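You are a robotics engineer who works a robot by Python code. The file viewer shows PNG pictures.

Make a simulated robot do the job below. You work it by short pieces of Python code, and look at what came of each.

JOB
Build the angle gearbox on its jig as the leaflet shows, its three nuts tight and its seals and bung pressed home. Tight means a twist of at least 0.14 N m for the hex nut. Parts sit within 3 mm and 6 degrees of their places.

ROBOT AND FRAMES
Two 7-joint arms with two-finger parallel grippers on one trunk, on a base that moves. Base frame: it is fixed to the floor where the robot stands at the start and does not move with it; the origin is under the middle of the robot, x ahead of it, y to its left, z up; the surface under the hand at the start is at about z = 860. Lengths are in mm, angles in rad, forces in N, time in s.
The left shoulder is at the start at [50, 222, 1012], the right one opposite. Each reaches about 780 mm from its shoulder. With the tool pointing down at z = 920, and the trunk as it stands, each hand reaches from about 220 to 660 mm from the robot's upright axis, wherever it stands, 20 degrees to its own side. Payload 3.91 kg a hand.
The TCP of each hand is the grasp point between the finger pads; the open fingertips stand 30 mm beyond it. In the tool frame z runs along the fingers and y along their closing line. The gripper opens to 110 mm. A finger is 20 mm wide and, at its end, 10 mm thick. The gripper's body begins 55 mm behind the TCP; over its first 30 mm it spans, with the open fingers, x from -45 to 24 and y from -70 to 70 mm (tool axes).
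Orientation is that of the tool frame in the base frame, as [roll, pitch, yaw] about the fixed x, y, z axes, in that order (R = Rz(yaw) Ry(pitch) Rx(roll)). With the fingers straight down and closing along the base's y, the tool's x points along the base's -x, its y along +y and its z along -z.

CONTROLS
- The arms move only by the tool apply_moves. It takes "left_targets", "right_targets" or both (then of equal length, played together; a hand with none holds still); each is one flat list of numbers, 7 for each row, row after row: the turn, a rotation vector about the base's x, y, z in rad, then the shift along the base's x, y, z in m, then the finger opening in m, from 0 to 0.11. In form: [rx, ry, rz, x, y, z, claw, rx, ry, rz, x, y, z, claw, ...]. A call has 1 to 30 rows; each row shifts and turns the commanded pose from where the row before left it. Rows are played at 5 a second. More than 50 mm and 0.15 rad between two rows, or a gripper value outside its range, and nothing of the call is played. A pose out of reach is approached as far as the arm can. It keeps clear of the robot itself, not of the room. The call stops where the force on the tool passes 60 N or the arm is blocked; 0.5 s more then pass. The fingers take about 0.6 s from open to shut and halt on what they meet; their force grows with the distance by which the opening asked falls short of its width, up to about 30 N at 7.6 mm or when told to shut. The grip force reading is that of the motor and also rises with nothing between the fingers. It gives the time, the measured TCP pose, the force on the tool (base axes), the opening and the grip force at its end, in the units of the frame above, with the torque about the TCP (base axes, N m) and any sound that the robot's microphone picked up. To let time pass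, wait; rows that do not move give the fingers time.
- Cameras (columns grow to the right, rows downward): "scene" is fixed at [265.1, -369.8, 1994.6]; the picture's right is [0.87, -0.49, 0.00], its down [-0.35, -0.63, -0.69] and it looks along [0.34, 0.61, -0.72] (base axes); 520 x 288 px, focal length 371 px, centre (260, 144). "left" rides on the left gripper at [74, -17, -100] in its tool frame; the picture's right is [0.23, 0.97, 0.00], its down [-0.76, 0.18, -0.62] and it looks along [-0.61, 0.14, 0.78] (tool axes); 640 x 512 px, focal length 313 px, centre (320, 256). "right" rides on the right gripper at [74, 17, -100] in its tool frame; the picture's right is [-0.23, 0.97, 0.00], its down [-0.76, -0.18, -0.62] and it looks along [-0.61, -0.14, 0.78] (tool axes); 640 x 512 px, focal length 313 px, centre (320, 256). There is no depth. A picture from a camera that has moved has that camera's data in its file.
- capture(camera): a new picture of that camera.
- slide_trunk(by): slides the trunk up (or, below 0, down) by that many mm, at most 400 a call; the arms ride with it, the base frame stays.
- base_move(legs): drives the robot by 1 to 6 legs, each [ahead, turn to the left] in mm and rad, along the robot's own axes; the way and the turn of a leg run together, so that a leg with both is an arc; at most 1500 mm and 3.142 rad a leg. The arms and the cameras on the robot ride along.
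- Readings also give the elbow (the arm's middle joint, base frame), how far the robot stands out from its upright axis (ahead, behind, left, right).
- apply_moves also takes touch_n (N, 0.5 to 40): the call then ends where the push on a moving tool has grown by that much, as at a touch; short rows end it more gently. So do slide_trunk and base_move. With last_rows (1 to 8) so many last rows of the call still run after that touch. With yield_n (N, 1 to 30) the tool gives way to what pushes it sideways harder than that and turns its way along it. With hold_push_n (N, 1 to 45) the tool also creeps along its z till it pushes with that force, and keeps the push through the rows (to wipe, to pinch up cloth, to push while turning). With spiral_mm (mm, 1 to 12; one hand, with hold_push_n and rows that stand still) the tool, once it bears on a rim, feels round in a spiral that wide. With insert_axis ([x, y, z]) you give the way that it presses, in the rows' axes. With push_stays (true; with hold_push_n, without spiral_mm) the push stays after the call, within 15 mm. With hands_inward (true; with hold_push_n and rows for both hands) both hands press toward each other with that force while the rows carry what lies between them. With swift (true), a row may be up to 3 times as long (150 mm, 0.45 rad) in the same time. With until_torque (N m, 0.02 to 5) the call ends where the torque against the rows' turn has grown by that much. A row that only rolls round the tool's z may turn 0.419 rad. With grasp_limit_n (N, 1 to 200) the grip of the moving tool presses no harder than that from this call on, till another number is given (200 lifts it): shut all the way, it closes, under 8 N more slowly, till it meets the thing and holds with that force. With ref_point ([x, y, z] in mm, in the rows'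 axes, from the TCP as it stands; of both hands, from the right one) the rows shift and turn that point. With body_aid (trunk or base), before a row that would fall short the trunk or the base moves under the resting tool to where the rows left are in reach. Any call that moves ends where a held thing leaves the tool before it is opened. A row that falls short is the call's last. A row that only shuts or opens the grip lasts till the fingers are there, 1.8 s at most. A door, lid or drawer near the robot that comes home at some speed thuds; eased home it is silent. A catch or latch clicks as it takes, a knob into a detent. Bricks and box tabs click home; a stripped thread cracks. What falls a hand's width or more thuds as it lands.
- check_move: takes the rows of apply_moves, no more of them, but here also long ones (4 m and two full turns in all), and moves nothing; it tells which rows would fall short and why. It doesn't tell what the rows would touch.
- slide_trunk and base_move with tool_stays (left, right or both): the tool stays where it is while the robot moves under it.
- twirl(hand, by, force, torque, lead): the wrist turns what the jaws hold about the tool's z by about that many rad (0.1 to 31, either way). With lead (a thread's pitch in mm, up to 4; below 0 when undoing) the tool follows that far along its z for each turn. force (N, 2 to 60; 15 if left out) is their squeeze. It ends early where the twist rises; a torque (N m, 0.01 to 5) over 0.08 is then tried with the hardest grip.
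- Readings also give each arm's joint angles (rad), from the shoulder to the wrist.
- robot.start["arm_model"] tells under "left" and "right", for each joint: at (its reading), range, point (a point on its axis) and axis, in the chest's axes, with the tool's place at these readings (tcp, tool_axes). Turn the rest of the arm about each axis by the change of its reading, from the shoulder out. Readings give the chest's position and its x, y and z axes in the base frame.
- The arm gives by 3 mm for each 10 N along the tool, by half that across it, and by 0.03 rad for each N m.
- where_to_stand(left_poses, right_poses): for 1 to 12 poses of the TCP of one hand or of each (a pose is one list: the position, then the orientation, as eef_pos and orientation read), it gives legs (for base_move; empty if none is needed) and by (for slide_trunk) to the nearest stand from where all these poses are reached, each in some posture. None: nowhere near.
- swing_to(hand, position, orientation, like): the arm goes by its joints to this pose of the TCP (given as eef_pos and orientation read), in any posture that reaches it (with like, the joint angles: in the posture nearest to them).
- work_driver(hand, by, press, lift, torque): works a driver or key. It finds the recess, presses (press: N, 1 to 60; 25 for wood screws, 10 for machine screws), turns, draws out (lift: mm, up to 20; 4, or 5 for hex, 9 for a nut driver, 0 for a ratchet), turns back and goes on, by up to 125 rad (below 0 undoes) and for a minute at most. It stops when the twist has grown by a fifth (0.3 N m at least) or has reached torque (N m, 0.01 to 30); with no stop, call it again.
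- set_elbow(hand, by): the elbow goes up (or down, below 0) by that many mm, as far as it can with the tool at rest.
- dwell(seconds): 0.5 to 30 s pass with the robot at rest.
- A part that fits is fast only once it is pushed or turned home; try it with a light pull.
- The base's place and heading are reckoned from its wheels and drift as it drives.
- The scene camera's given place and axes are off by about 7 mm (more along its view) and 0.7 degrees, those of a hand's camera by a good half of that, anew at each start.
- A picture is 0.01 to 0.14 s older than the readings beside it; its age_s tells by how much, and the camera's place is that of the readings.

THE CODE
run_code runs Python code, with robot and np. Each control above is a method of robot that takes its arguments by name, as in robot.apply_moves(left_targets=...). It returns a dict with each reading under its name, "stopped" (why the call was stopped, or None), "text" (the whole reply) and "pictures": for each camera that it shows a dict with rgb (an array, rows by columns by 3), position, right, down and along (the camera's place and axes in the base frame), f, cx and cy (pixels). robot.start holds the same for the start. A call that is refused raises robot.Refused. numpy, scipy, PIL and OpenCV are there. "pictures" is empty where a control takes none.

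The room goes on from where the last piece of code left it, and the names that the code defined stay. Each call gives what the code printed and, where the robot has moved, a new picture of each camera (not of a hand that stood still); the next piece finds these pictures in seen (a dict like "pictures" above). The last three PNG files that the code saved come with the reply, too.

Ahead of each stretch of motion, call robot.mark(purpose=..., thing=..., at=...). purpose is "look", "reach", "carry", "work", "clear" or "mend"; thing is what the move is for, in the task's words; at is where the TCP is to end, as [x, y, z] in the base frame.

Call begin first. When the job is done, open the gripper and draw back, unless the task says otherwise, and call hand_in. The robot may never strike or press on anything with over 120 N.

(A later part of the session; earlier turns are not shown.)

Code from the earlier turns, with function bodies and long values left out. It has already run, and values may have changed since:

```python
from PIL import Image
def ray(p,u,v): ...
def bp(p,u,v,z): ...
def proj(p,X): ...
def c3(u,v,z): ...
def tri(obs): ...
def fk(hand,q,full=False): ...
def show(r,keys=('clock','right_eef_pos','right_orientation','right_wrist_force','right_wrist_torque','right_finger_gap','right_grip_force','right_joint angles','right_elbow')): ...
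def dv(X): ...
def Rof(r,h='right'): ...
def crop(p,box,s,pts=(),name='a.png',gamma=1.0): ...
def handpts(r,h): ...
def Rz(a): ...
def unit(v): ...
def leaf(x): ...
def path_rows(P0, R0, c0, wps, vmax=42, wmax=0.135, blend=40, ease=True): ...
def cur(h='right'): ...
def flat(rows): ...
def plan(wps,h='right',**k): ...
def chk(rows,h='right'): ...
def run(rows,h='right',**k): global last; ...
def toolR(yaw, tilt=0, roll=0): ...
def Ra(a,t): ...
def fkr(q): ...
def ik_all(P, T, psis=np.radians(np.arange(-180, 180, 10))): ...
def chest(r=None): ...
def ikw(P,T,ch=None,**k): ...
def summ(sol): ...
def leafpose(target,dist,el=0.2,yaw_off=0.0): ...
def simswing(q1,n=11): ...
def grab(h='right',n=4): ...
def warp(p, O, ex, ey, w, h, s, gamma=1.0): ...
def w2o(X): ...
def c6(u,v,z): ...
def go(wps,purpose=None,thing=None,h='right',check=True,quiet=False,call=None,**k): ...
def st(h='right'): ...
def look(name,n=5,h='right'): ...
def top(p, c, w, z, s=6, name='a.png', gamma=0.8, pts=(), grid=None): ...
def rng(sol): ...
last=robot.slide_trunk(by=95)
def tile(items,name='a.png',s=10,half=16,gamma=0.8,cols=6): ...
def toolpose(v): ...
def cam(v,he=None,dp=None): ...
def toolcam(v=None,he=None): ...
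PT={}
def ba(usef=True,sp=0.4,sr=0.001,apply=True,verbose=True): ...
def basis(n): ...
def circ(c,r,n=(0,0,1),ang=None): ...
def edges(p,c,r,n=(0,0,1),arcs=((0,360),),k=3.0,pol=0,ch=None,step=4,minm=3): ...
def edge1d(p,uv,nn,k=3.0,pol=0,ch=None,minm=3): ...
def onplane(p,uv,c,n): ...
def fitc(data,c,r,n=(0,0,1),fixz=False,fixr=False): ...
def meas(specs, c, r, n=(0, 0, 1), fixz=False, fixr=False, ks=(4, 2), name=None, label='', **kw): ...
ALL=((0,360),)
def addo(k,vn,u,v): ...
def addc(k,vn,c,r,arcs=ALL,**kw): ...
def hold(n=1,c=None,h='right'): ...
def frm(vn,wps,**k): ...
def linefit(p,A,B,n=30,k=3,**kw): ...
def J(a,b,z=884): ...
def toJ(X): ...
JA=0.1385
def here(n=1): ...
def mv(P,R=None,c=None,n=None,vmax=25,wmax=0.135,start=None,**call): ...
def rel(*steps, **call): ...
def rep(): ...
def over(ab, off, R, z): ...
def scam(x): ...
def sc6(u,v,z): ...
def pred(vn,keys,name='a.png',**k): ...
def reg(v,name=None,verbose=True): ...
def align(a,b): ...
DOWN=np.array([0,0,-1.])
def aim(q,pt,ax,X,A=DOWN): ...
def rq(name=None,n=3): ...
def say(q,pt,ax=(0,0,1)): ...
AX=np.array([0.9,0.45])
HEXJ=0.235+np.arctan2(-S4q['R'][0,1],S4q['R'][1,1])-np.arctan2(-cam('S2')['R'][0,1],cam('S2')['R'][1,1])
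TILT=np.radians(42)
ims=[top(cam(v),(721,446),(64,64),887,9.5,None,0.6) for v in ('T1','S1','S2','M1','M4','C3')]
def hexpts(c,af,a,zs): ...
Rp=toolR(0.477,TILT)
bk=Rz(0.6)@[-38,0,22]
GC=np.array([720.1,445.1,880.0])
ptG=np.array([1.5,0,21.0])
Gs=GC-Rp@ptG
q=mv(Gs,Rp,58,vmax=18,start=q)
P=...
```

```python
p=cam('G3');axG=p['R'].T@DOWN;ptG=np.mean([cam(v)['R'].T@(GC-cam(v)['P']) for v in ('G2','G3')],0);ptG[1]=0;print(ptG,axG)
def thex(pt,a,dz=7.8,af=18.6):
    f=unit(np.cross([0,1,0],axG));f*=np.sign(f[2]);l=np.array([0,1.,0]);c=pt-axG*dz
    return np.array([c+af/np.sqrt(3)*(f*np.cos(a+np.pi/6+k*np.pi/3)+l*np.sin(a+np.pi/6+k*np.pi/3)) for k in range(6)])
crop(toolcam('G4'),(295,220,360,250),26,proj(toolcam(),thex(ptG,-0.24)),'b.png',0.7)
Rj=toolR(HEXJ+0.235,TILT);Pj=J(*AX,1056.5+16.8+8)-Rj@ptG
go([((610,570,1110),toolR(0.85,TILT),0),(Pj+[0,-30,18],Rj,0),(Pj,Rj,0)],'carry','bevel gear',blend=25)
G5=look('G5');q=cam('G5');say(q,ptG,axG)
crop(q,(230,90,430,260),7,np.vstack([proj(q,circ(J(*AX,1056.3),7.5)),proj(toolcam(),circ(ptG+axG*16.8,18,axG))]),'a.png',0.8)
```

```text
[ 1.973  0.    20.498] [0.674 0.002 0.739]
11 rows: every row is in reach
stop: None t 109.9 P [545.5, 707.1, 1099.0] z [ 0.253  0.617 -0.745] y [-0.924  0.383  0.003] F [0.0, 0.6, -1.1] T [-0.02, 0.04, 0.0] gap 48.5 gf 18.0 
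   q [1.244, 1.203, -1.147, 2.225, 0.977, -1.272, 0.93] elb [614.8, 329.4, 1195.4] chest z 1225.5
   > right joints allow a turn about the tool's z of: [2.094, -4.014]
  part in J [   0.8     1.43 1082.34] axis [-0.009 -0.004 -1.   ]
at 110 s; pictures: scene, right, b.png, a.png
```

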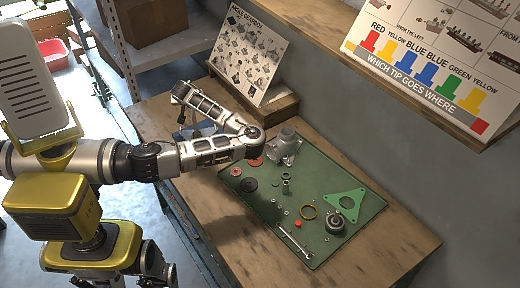

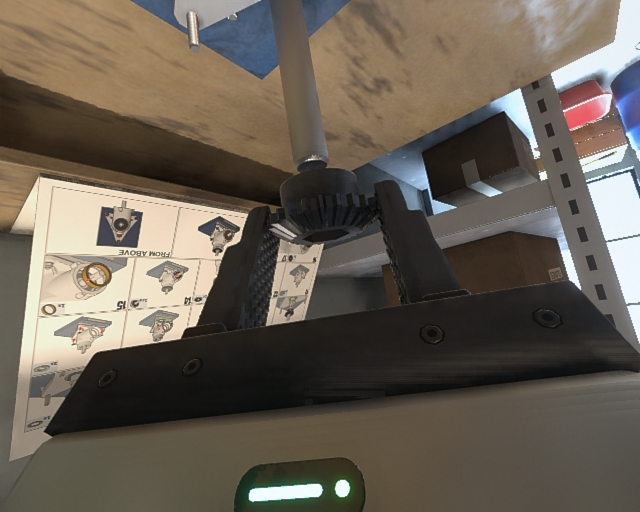

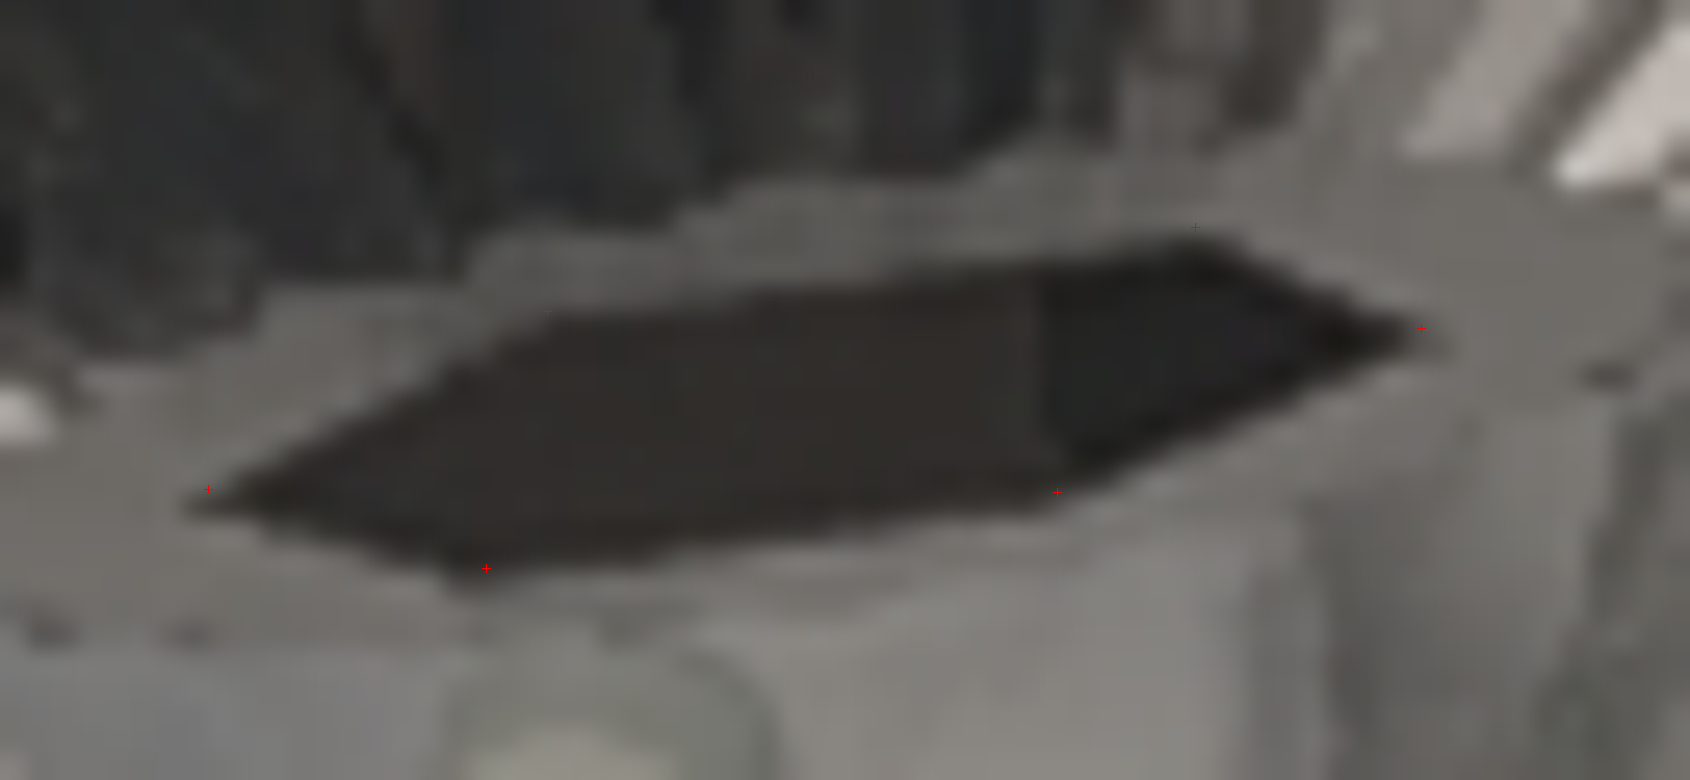

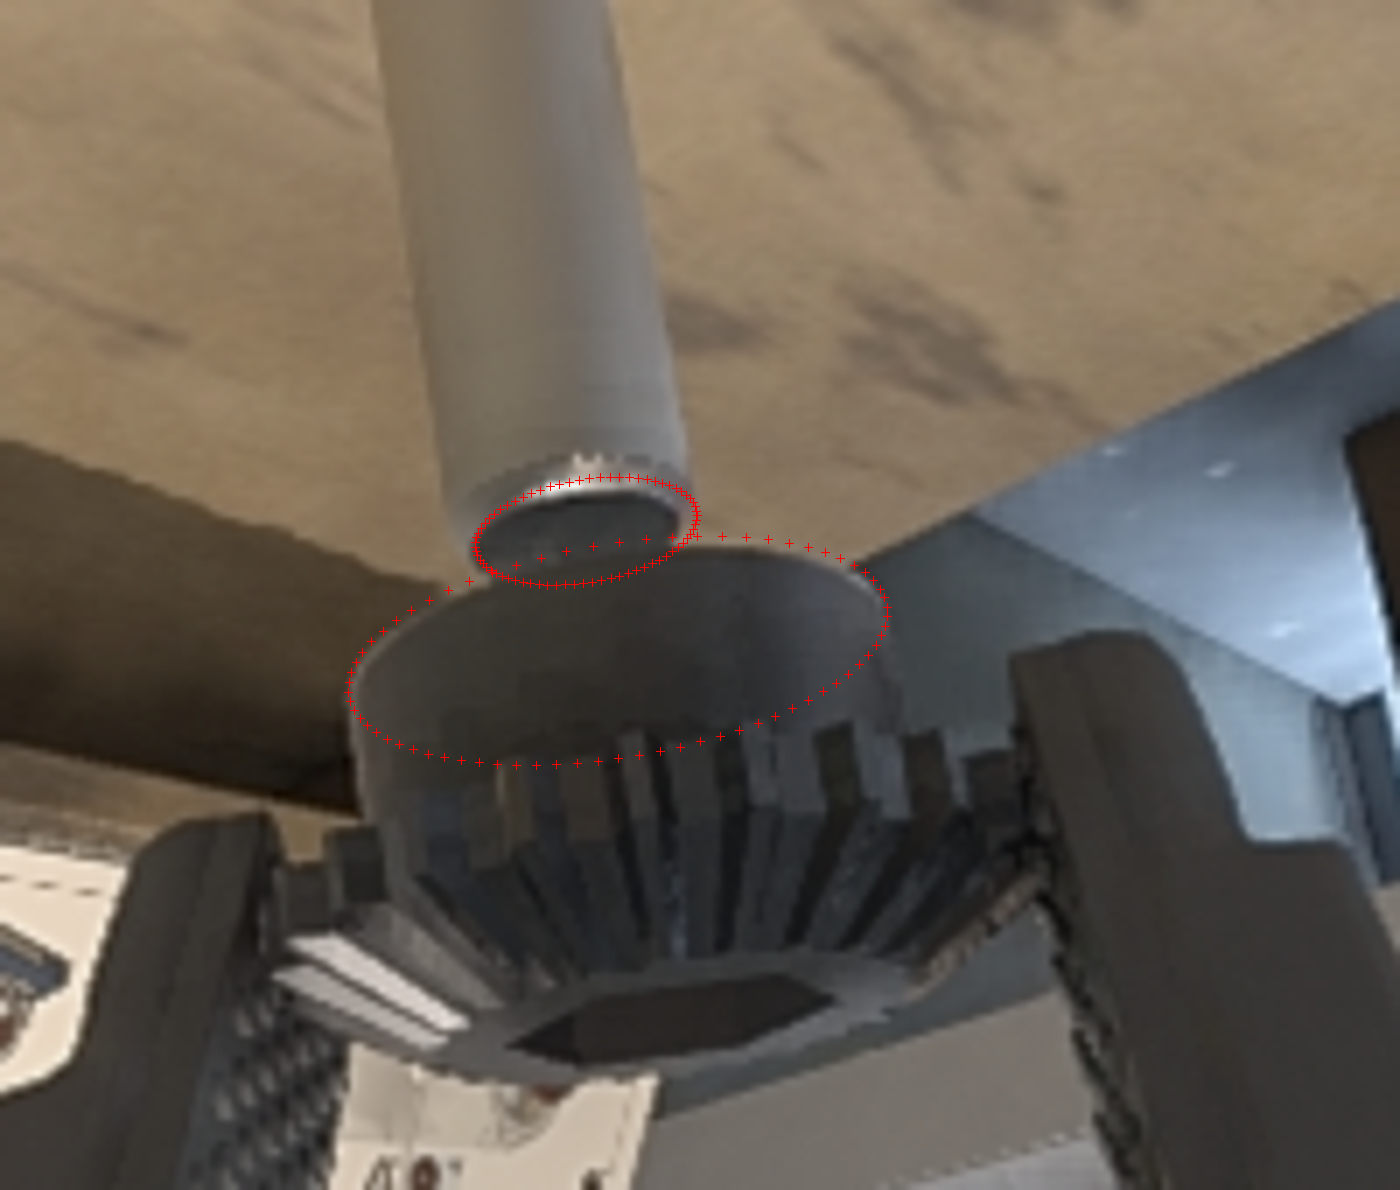

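```python
botG=ptG+axG*16.5;tgt=np.array([1.1,-0.2])
robot.mark(purpose='carry',thing='bevel gear',at=[float(x) for x in J(*tgt,915.5)-Rj@botG])
P,R=aim(q,botG,axG,J(*tgt,1060));q=mv(P,R,vmax=4,start=q);say(q,botG,axG)
e=Rz(JA)@np.r_[tgt-toJ(q['P']+q['R']@botG)[:2],0]*0.6
q=rel((e[0],e[1],-1),*[(0,0,-3)]*4,*[(0,0,-5)]*4,touch_n=3);say(q,botG,axG)
G6=look('G6');crop(cam('G6'),(230,110,430,280),7,[],'a.png',0.7)
```

```text
now [ 546.31  704.58 1093.17] J [  -4.84  -12.25 1093.17] z [ 0.258  0.622 -0.739] F [0.0, -0.3, -2.3] T [0.0, 0.02, 0.0] gap 48.5 None
  part in J [   1.33   -1.57 1060.19] axis [-0.005  0.002 -1.   ]
  now [ 545.31  706.48 1060.13] J [  -5.57  -10.24 1060.13] z [ 0.257  0.623 -0.739] F [-0.3, 0.6, -2.5] T [-0.02, 0.02, -0.01] gap 48.5 gf 17.5 None
  part in J [   0.6     0.48 1027.16] axis [-0.004  0.003 -1.   ]
at 113 s; pictures: scene, right, a.png
```

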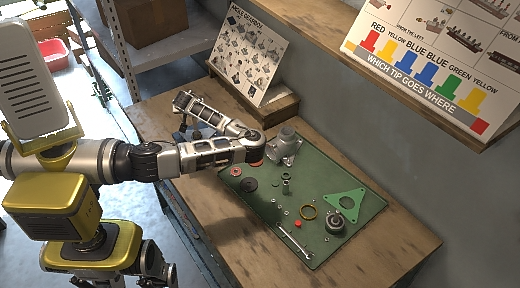

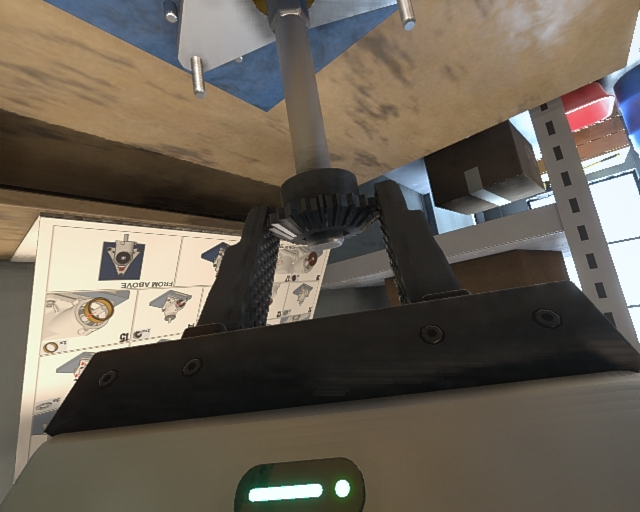

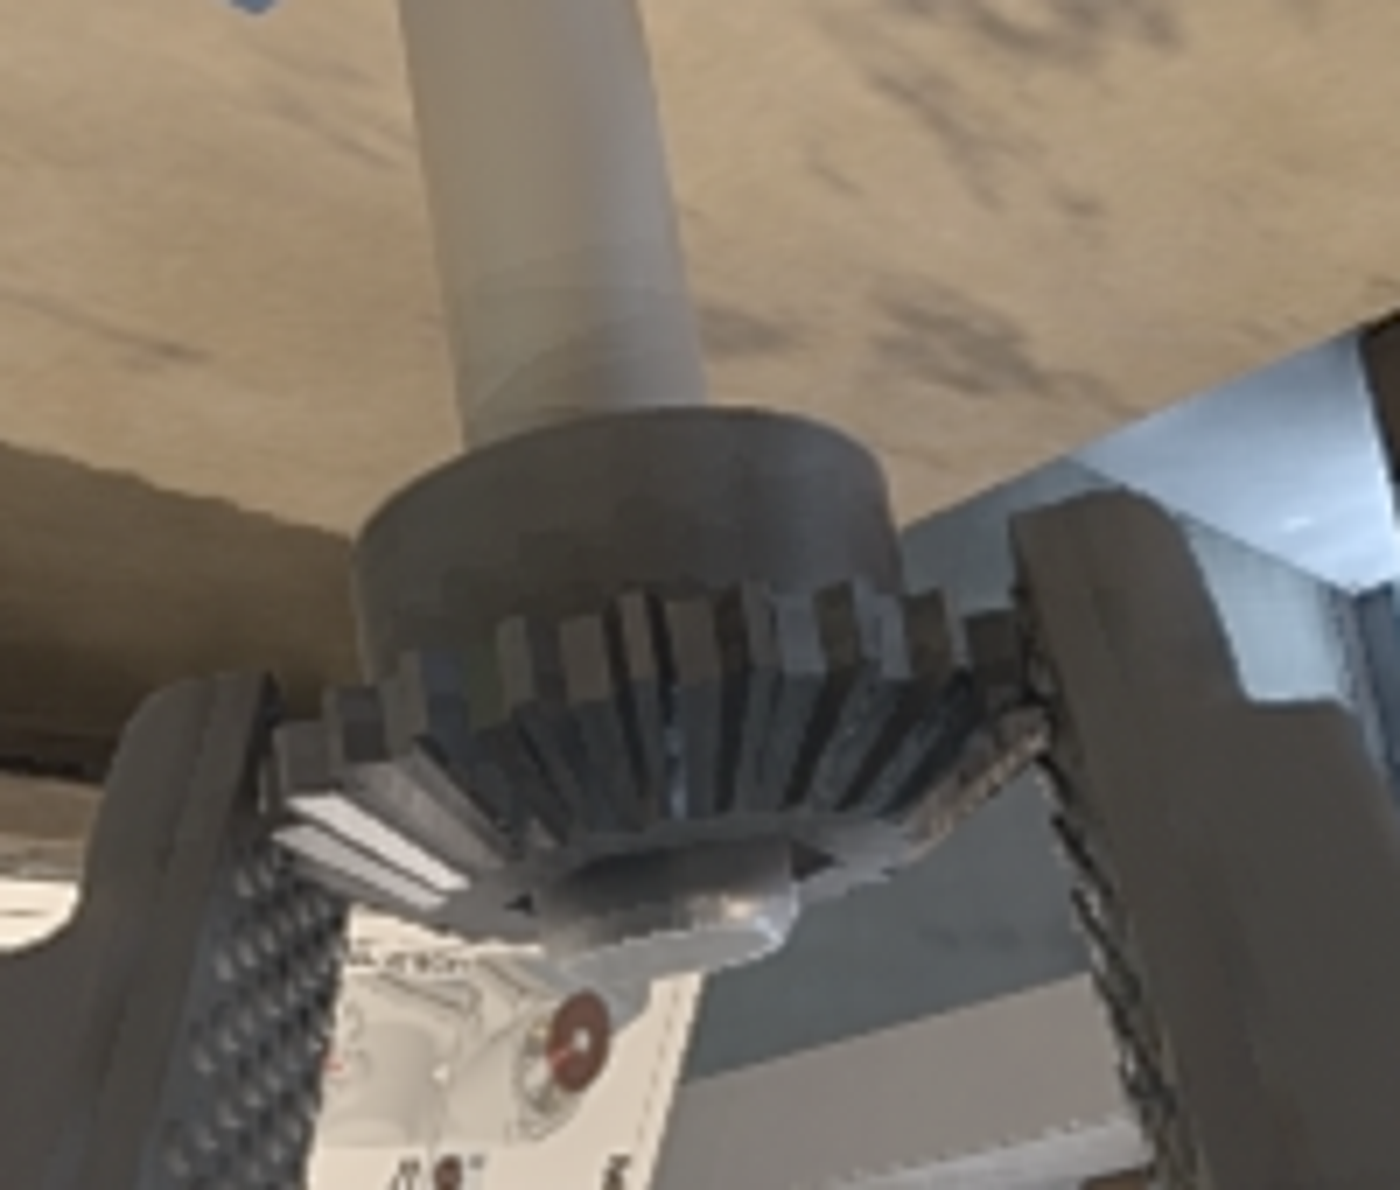

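```python
q=rel((0.5,-0.4,-10),*[(0,0,-18.3)]*4,touch_n=4)
G7=look('G7');q=reg('G7');say(q,botG,axG)
crop(q,(230,90,430,260),7,proj(q,hexpts(J(*AX),18.2,HEXJ,(920,930,938))),'a.png',0.7)
```

```text
now [546.2  706.66 976.81] J [ -4.66 -10.18 976.81] z [ 0.257  0.622 -0.74 ] F [0.6, 0.2, -1.9] T [0.01, 0.01, -0.05] gap 48.5 gf 17.6 None
reg [27, 49] d [-0.33 -0.43 -1.15] [ 0.4  0.9 -0.8] bias 0.39 cost 7.3 TCP in J [ -5.04 -10.56 975.66] z [ 0.34   0.581 -0.74 ]
  part in J [  1.09   0.13 942.68] axis [-0.006  0.003 -1.   ]
at 117 s; pictures: scene, right, a.png
```

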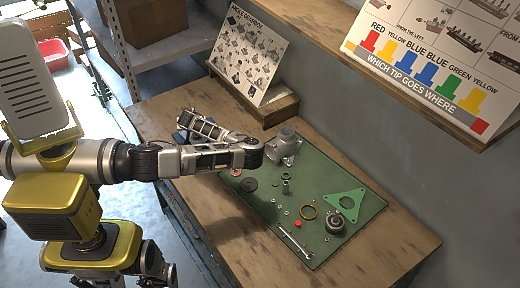

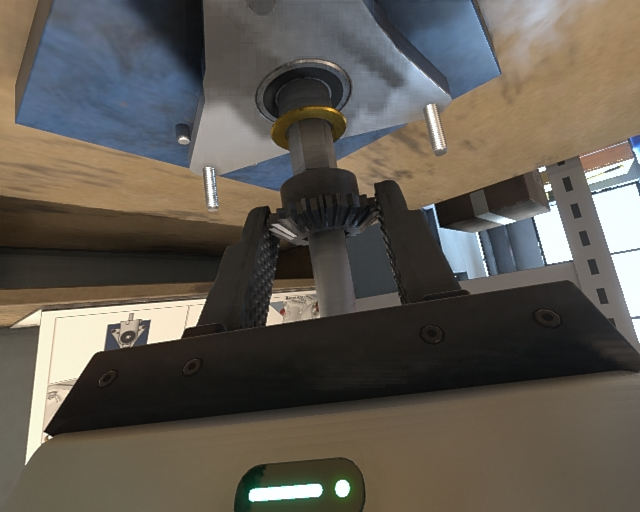

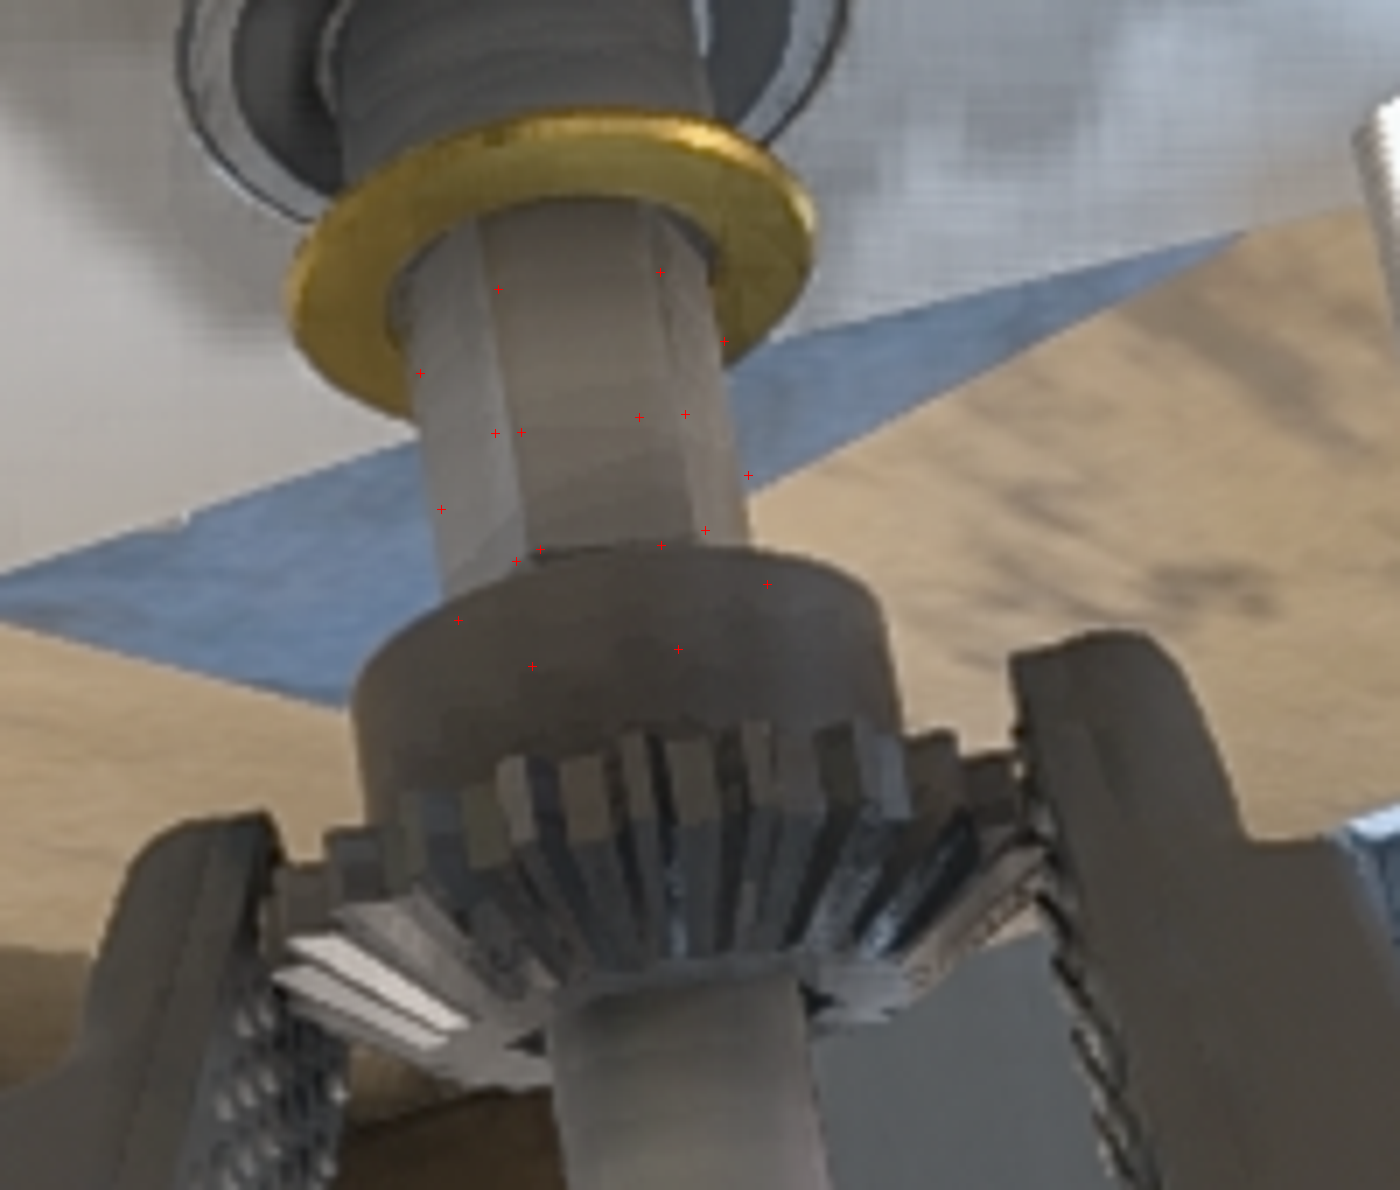

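```python
q=rel((0,-0.3,-1),*[(0,0,-2)]*3,*[(0,0,-4)]*5,(0,0,-2),(0,0,-2),touch_n=6)
G8=look('G8');q=reg('G8');say(q,botG,axG)
crop(q,(230,110,430,280),7,[],'a.png',0.7)
```

```text
now [546.73 706.87 948.82] J [ -4.11 -10.04 948.82] z [ 0.261  0.626 -0.735] F [0.2, 0.3, -0.3] T [-0.04, 0.01, 0.02] gap 48.5 gf 17.8 stopped in row 11 (right hand): the force on the tool changed by as much as was asked; the commanded pose now lies on the row's line, as far along as the tool got
reg [20, 33] d [ 0.01 -0.5  -0.62] [-0.4  2.4 -0.8] bias 0.59 cost 9.2 TCP in J [ -4.17 -10.54 948.21] z [ 0.343  0.584 -0.736]
  part in J [  2.1    0.31 915.29] axis [-0.002  0.007 -1.   ]
at 120 s; pictures: scene, right, a.png
```

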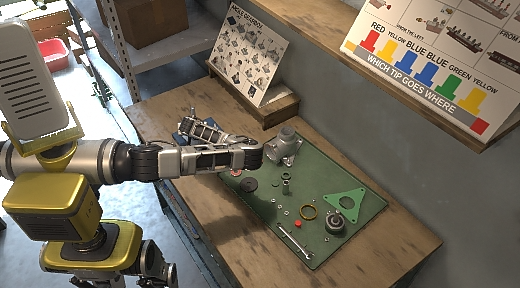

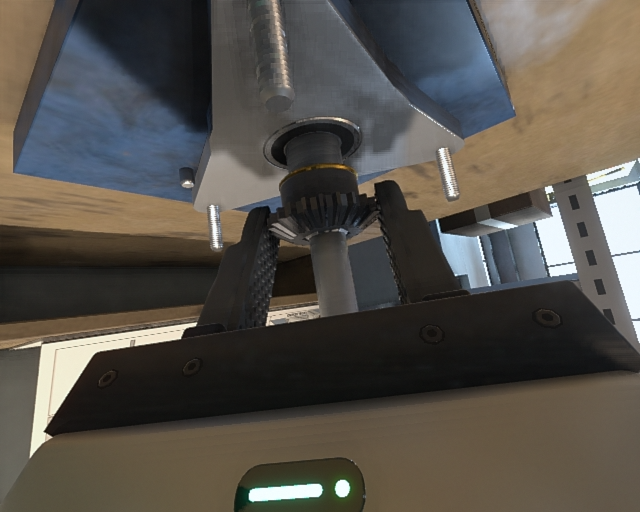

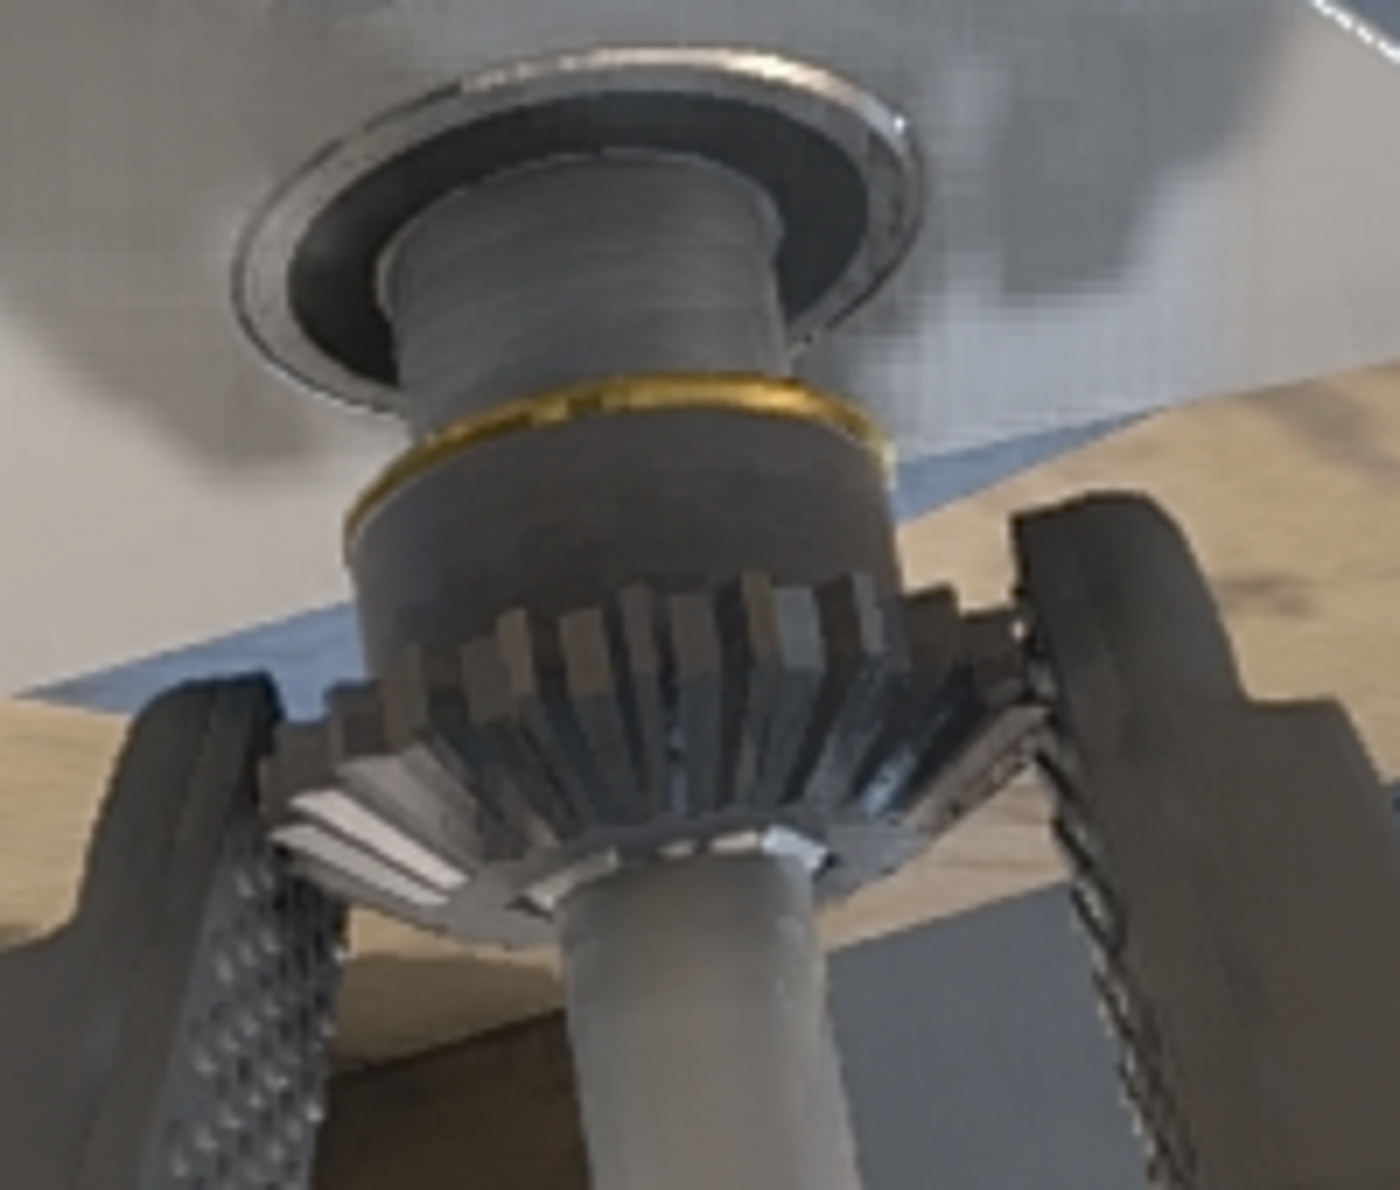

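```python
sc_,sr_=meas([('S1',ALL),('S2',ALL),('C1',ALL),('C3',ALL)],[748.3,324.7,927.2],9.2,label='sleeve bore',pol=1,name='b.png',ks=(3,2))
P,R=cur();bk=Rz(1.17)@[-45,0,25]
robot.mark(purpose='clear',thing='bevel gear',at=[float(x) for x in P+bk])
run(hold(1,62),grasp_limit_n=200)
Rp=toolR(0.2)
go([(P+bk,None,62),((610,530,1010),toolR(0.7,0.4),50),(sc_+[-10,15,75],Rp,38),(sc_+[0,0,45],Rp,38)],'reach','sleeve',blend=25)
V1=look('V1');q=cam('V1')
s2,_=meas([('V1',ALL)],sc_,sr_,label='sleeve bore',pol=1,name='a.png',fixz=True)
```

```text
sleeve bore c [748.93 324.15 928.14] dia 18.72 err 0.31 n 357
14 rows: every row is in reach
stop: None t 123.5 P [749.1, 323.3, 974.1] z [-0.003  0.007 -1.   ] y [-0.196  0.981  0.008] F [0.3, -0.5, 0.1] T [-0.01, 0.01, -0.01] gap 37.7 gf 0.1 
   q [0.939, 1.922, -1.379, 1.602, 1.787, -1.161, 0.527] elb [539.7, 160.1, 1275.2] chest z 1222.3
   > right joints allow a turn about the tool's z of: [2.443, -3.491]
sleeve bore c [748.29 323.49 928.14] dia 17.63 err 0.09 n 81
at 124 s; pictures: scene, right, a.png
```

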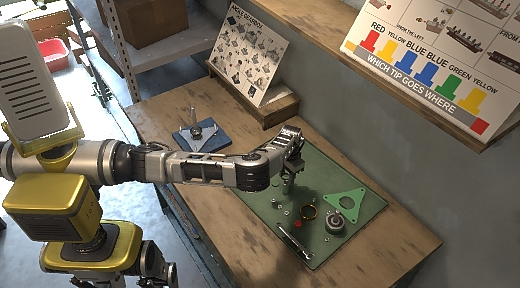

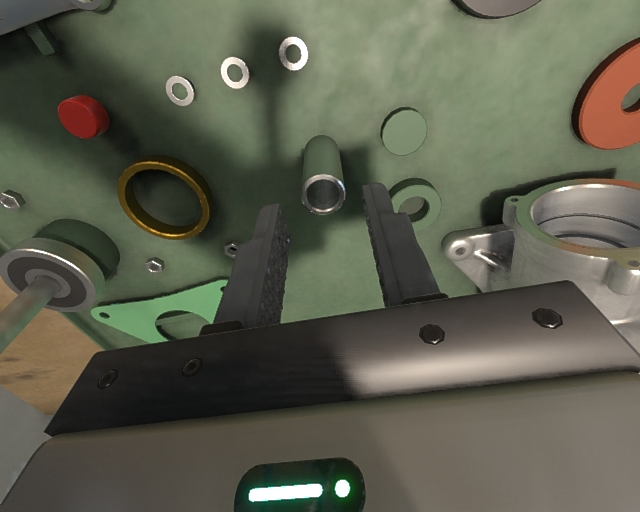

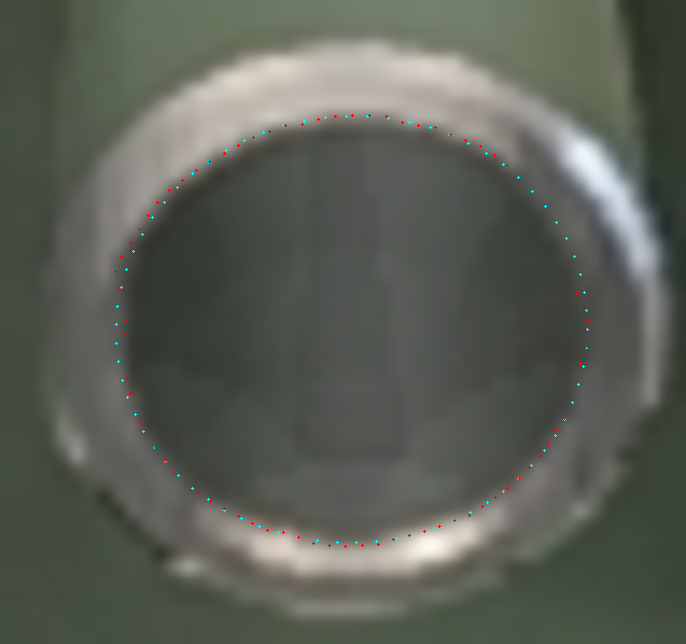

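```python
G=np.array([748.5,323.6,936.])
robot.mark(purpose='reach',thing='sleeve',at=[float(x) for x in G])
q=mv(G,Rp,32,vmax=20,start=q)
rel((0,0,0,0),(0,0,0,0),grasp_limit_n=20);V2=look('V2');p=cam('V2')
zt=p['P'][2]-928.1
vt,_=meas([(toolcam('V2'),ALL)],[0,0,zt],8.8,label='sleeve top in tool',pol=1,fixz=True,ks=(2.5,1.5))
axV=p['R'].T@DOWN;botV=vt+axV*64.7;print(botV,axV)
Rj=toolR(0.9);Pj=J(*AX,1056.5+8)-Rj@botV;P,R=cur()
go([(P+[0,0,40],None,0),((680,500,1140),toolR(0.55),0),(Pj+[5,-25,18],Rj,0),(Pj,Rj,0)],'carry','sleeve',blend=25)
V3=look('V3');q=reg('V3');say(q,botV,axV)
crop(q,(270,110,380,260),8,np.vstack([proj(q,circ(J(*AX,1056.3),7.3)),proj(toolcam(),circ(botV,11.5,axV)),proj(toolcam(),circ(vt,8.8,axV))]),'a.png',0.8)
```

```text
now [748.77 324.91 936.47] J [ 143.27 -416.24  936.47] z [ 0.002 -0.005 -1.   ] F [-0.1, 0.5, 0.2] T [-0.01, 0.01, -0.02] gap 31.8 None
  now [748.77 324.82 936.57] J [ 143.26 -416.33  936.57] z [ 0.002 -0.005 -1.   ] F [-0.1, 0.4, 0.3] T [0.03, -0.01, -0.04] gap 22.8 gf 18.0 None
sleeve top in tool c [0.09 0.05 8.47] dia 17.69 err 0.22 n 89
[ 0.132  0.404 73.173] [0.001 0.005 1.   ]
15 rows: every row is in reach
stop: None t 129.3 P [551.6, 719.8, 1136.6] z [-0.001 -0.002 -1.   ] y [-0.779  0.627 -0.001] F [-0.1, -0.7, -0.7] T [0.01, 0.0, 0.01] gap 22.8 gf 17.9 
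   q [1.689, 0.826, -1.412, 1.566, 1.653, -1.819, 0.93] elb [602.1, 443.9, 1251.9] chest z 1225.3
   > right joints allow a turn about the tool's z of: [2.094, -3.84]
reg [29, 39, 38, 27] d [-1.26 -0.35 -0.14] [-0.5  0.5 -0.7] bias 0.53 cost 13.6 TCP in J [   1.11    1.85 1136.52] z [-0.001 -0.002 -1.   ]
  part in J [   0.65    1.93 1063.35] axis [-0.005  0.002 -1.   ]
at 129 s; pictures: scene, right, a.png
```

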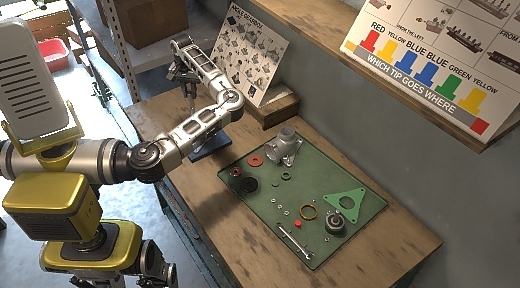

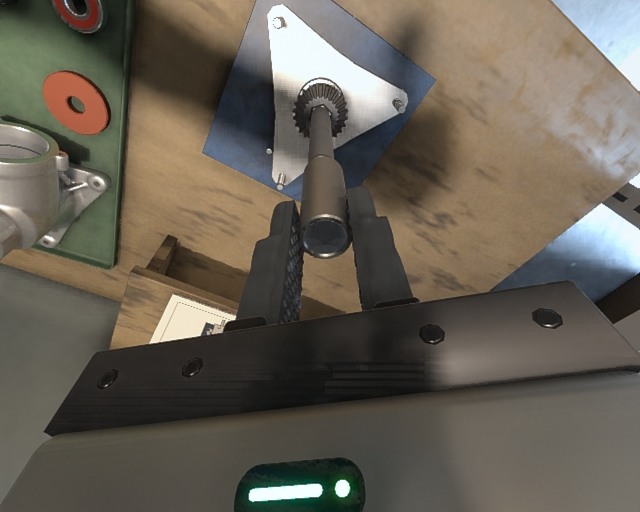

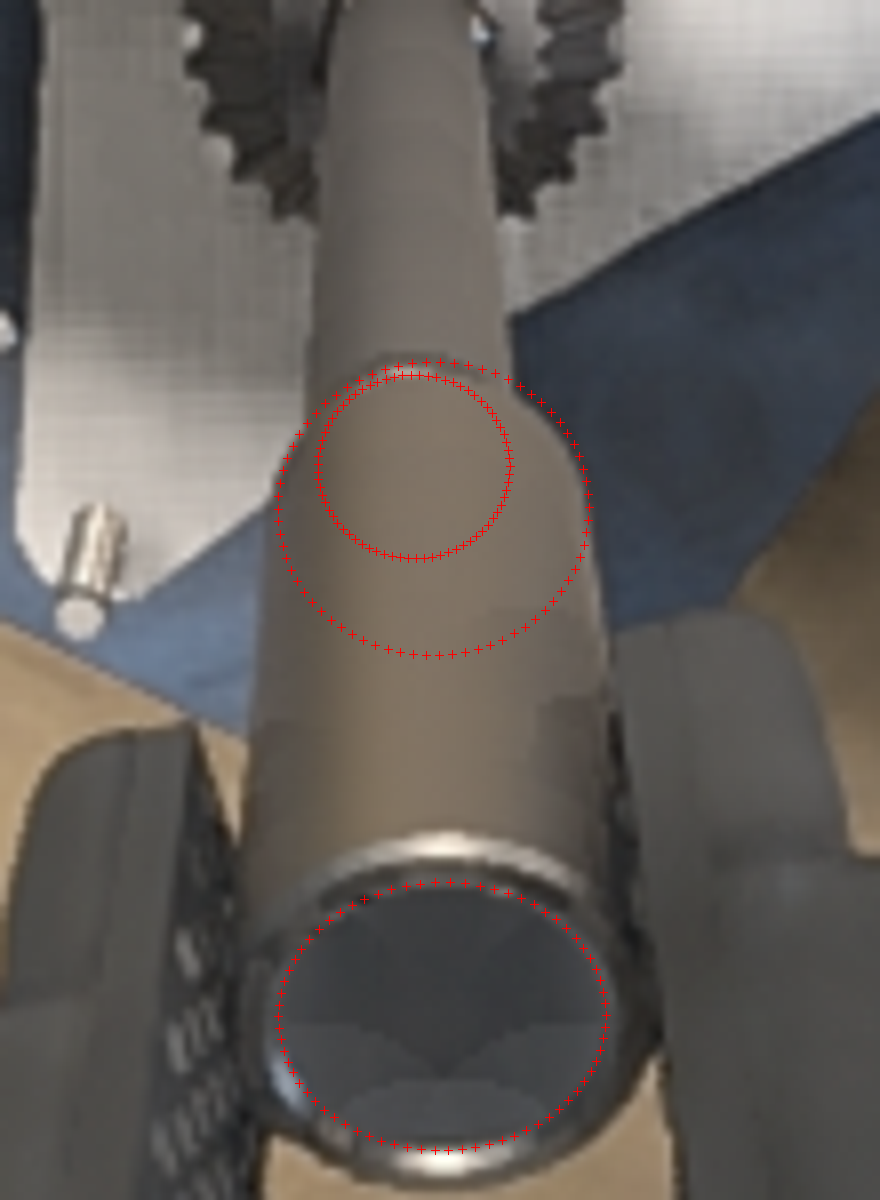

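```python
botV[1]=0;axV=unit(botV-vt);tgt=np.array([1.1,0.25])
robot.mark(purpose='carry',thing='sleeve',at=[float(x) for x in J(*tgt,1013)])
e=Rz(JA)@np.r_[tgt-toJ(q['P']+q['R']@botV)[:2],0]
rel((e[0],e[1],-4));q=rq();say(q,botV,axV)
e=Rz(JA)@np.r_[tgt-toJ(q['P']+q['R']@botV)[:2],0]*0.6
if np.linalg.norm(e)<1:
    q=rel((e[0],e[1],-1),*[(0,0,-2.5)]*3,*[(0,0,-5)]*3,touch_n=3)
    if not last['stopped']: q=rel(*[(0,0,-15)]*6,*[(0,0,-3)]*4,touch_n=5)
    V4=look('V4');q=reg('V4');say(q,botV,axV)
    crop(q,(250,110,400,330),6,[],'a.png',0.8)
```

```text
now [ 552.17  717.79 1131.31] J [   2.78    0.02 1131.31] z [-0.     0.001 -1.   ] F [-0.5, 0.2, -1.8] T [0.01, -0.01, 0.03] gap 22.8 gf 18.0 None
  part in J [   1.99   -0.35 1058.11] axis [-0.    -0.001 -1.   ]
  now [ 551.15  717.88 1109.25] J [   1.79    0.25 1109.25] z [-0.    -0.002 -1.   ] F [-0.6, -0.8, -1.0] T [-0.02, -0.02, -0.02] gap 22.8 gf 17.5 None
  now [ 550.8   718.1  1012.31] J [   1.47    0.51 1012.31] z [-0.     0.001 -1.   ] F [0.3, -0.2, -1.4] T [-0.02, 0.03, -0.01] gap 22.8 gf 17.7 stopped in row 10 (right hand): the force on the tool changed by as much as was asked; the commanded pose now lies on the row's line, as far along as the tool got
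reg [32, 36, 27, 35] d [-0.48 -0.23 -0.18] [-0.8 -0.6 -1. ] bias 0.34 cost 18.0 TCP in J [   0.96    0.35 1012.13] z [ 0. -0. -1.]
  part in J [  0.88   0.24 938.95] axis [ 0.    -0.001 -1.   ]
at 137 s; pictures: scene, right, a.png
```

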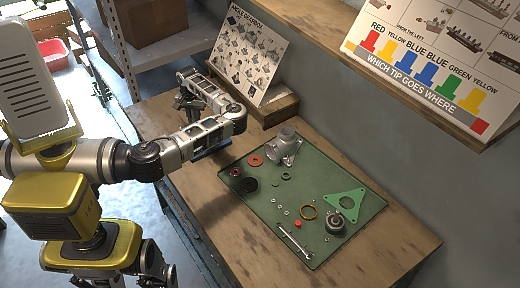

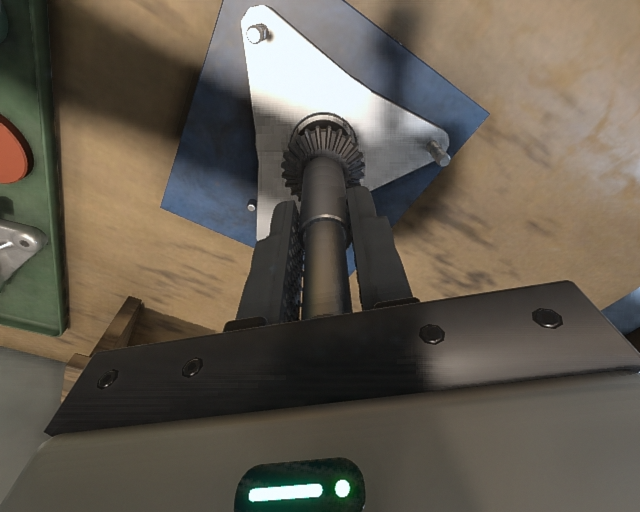

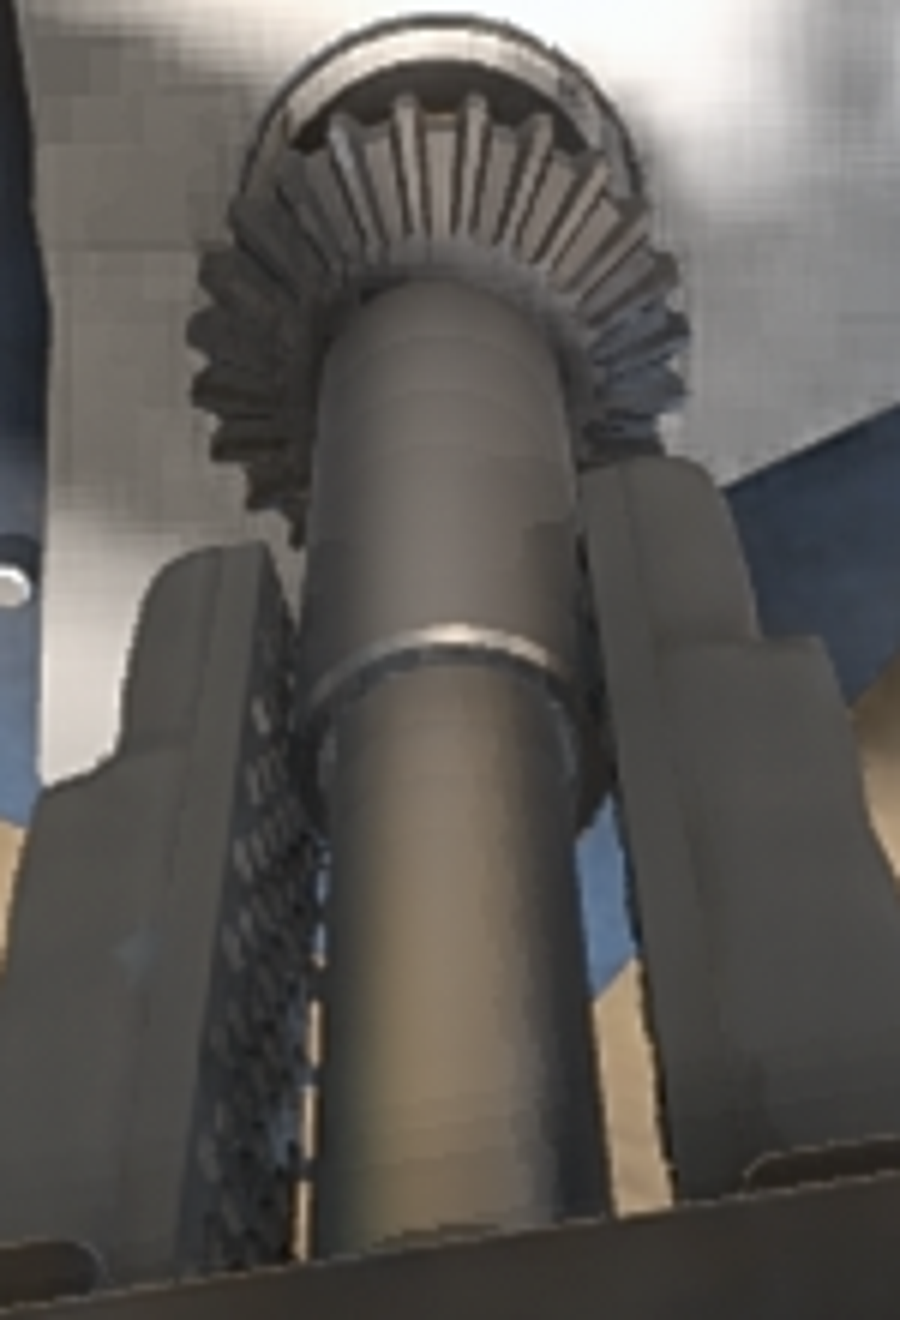

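```python
gA=np.arctan2(*(PT['gL']-PT['gR'])[1::-1])-np.pi/2;print(gA)
P,R=cur()
robot.mark(purpose='clear',thing='sleeve',at=[float(P[0]),float(P[1]),1100.])
run(hold(1,40),grasp_limit_n=200)
TG=np.radians(12);Rp=toolR(gA-1.012,TG)
go([(P+[0,0,85],None,50)],vmax=45,ease=False)
V5=look('V5');q=reg('V5')
Gs=PT['gL']-Rp@[0,0,24]
go([((690,520,1100),toolR(0.1,0.1),80),(Gs+[-15,25,110],Rp,100),(Gs+[0,0,75],Rp,100)],'reach','gasket',blend=35)
K1=look('K1')
top(cam('K1'),(935,175),(190,190),874.5,7,'a.png',0.8,pts=[PT[k] for k in ('gL','gR','gB')])
```

```text
0.23073334602779494
2 rows: every row is in reach
stop: None t 138.2 P [552.3, 715.9, 1097.8] z [-0.001  0.001 -1.   ] y [-0.779  0.627  0.002] F [-0.4, 0.8, -0.1] T [0.0, 0.01, 0.0] gap 50.0 gf 0.1 
   q [1.587, 0.855, -1.4, 1.613, 1.59, -1.751, 0.935] elb [605.4, 438.5, 1237.8] chest z 1228.5
   > right joints allow a turn about the tool's z of: [2.094, -3.84]
reg [33, 53, 56, 25] d [-1.11  0.05 -0.2 ] [ 0.3 -0.1 -0. ] bias 0.45 cost 12.3 TCP in J [   1.42   -0.6  1097.93] z [-0.001  0.001 -1.   ]
16 rows: every row is in reach
stop: None t 141.8 P [864.0, 239.2, 971.7] z [ 0.147 -0.143 -0.979] y [0.703 0.711 0.002] F [0.7, 0.5, 0.0] T [0.01, 0.03, 0.01] gap 100.2 gf 0.1 
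   q [1.346, 1.728, -1.677, 1.037, 1.576, -1.222, 1.187] elb [565.1, 189.6, 1230.6] chest z 1224.6
   > right joints allow a turn about the tool's z of: [1.745, -4.189]
at 142 s; pictures: scene, right, a.png
```

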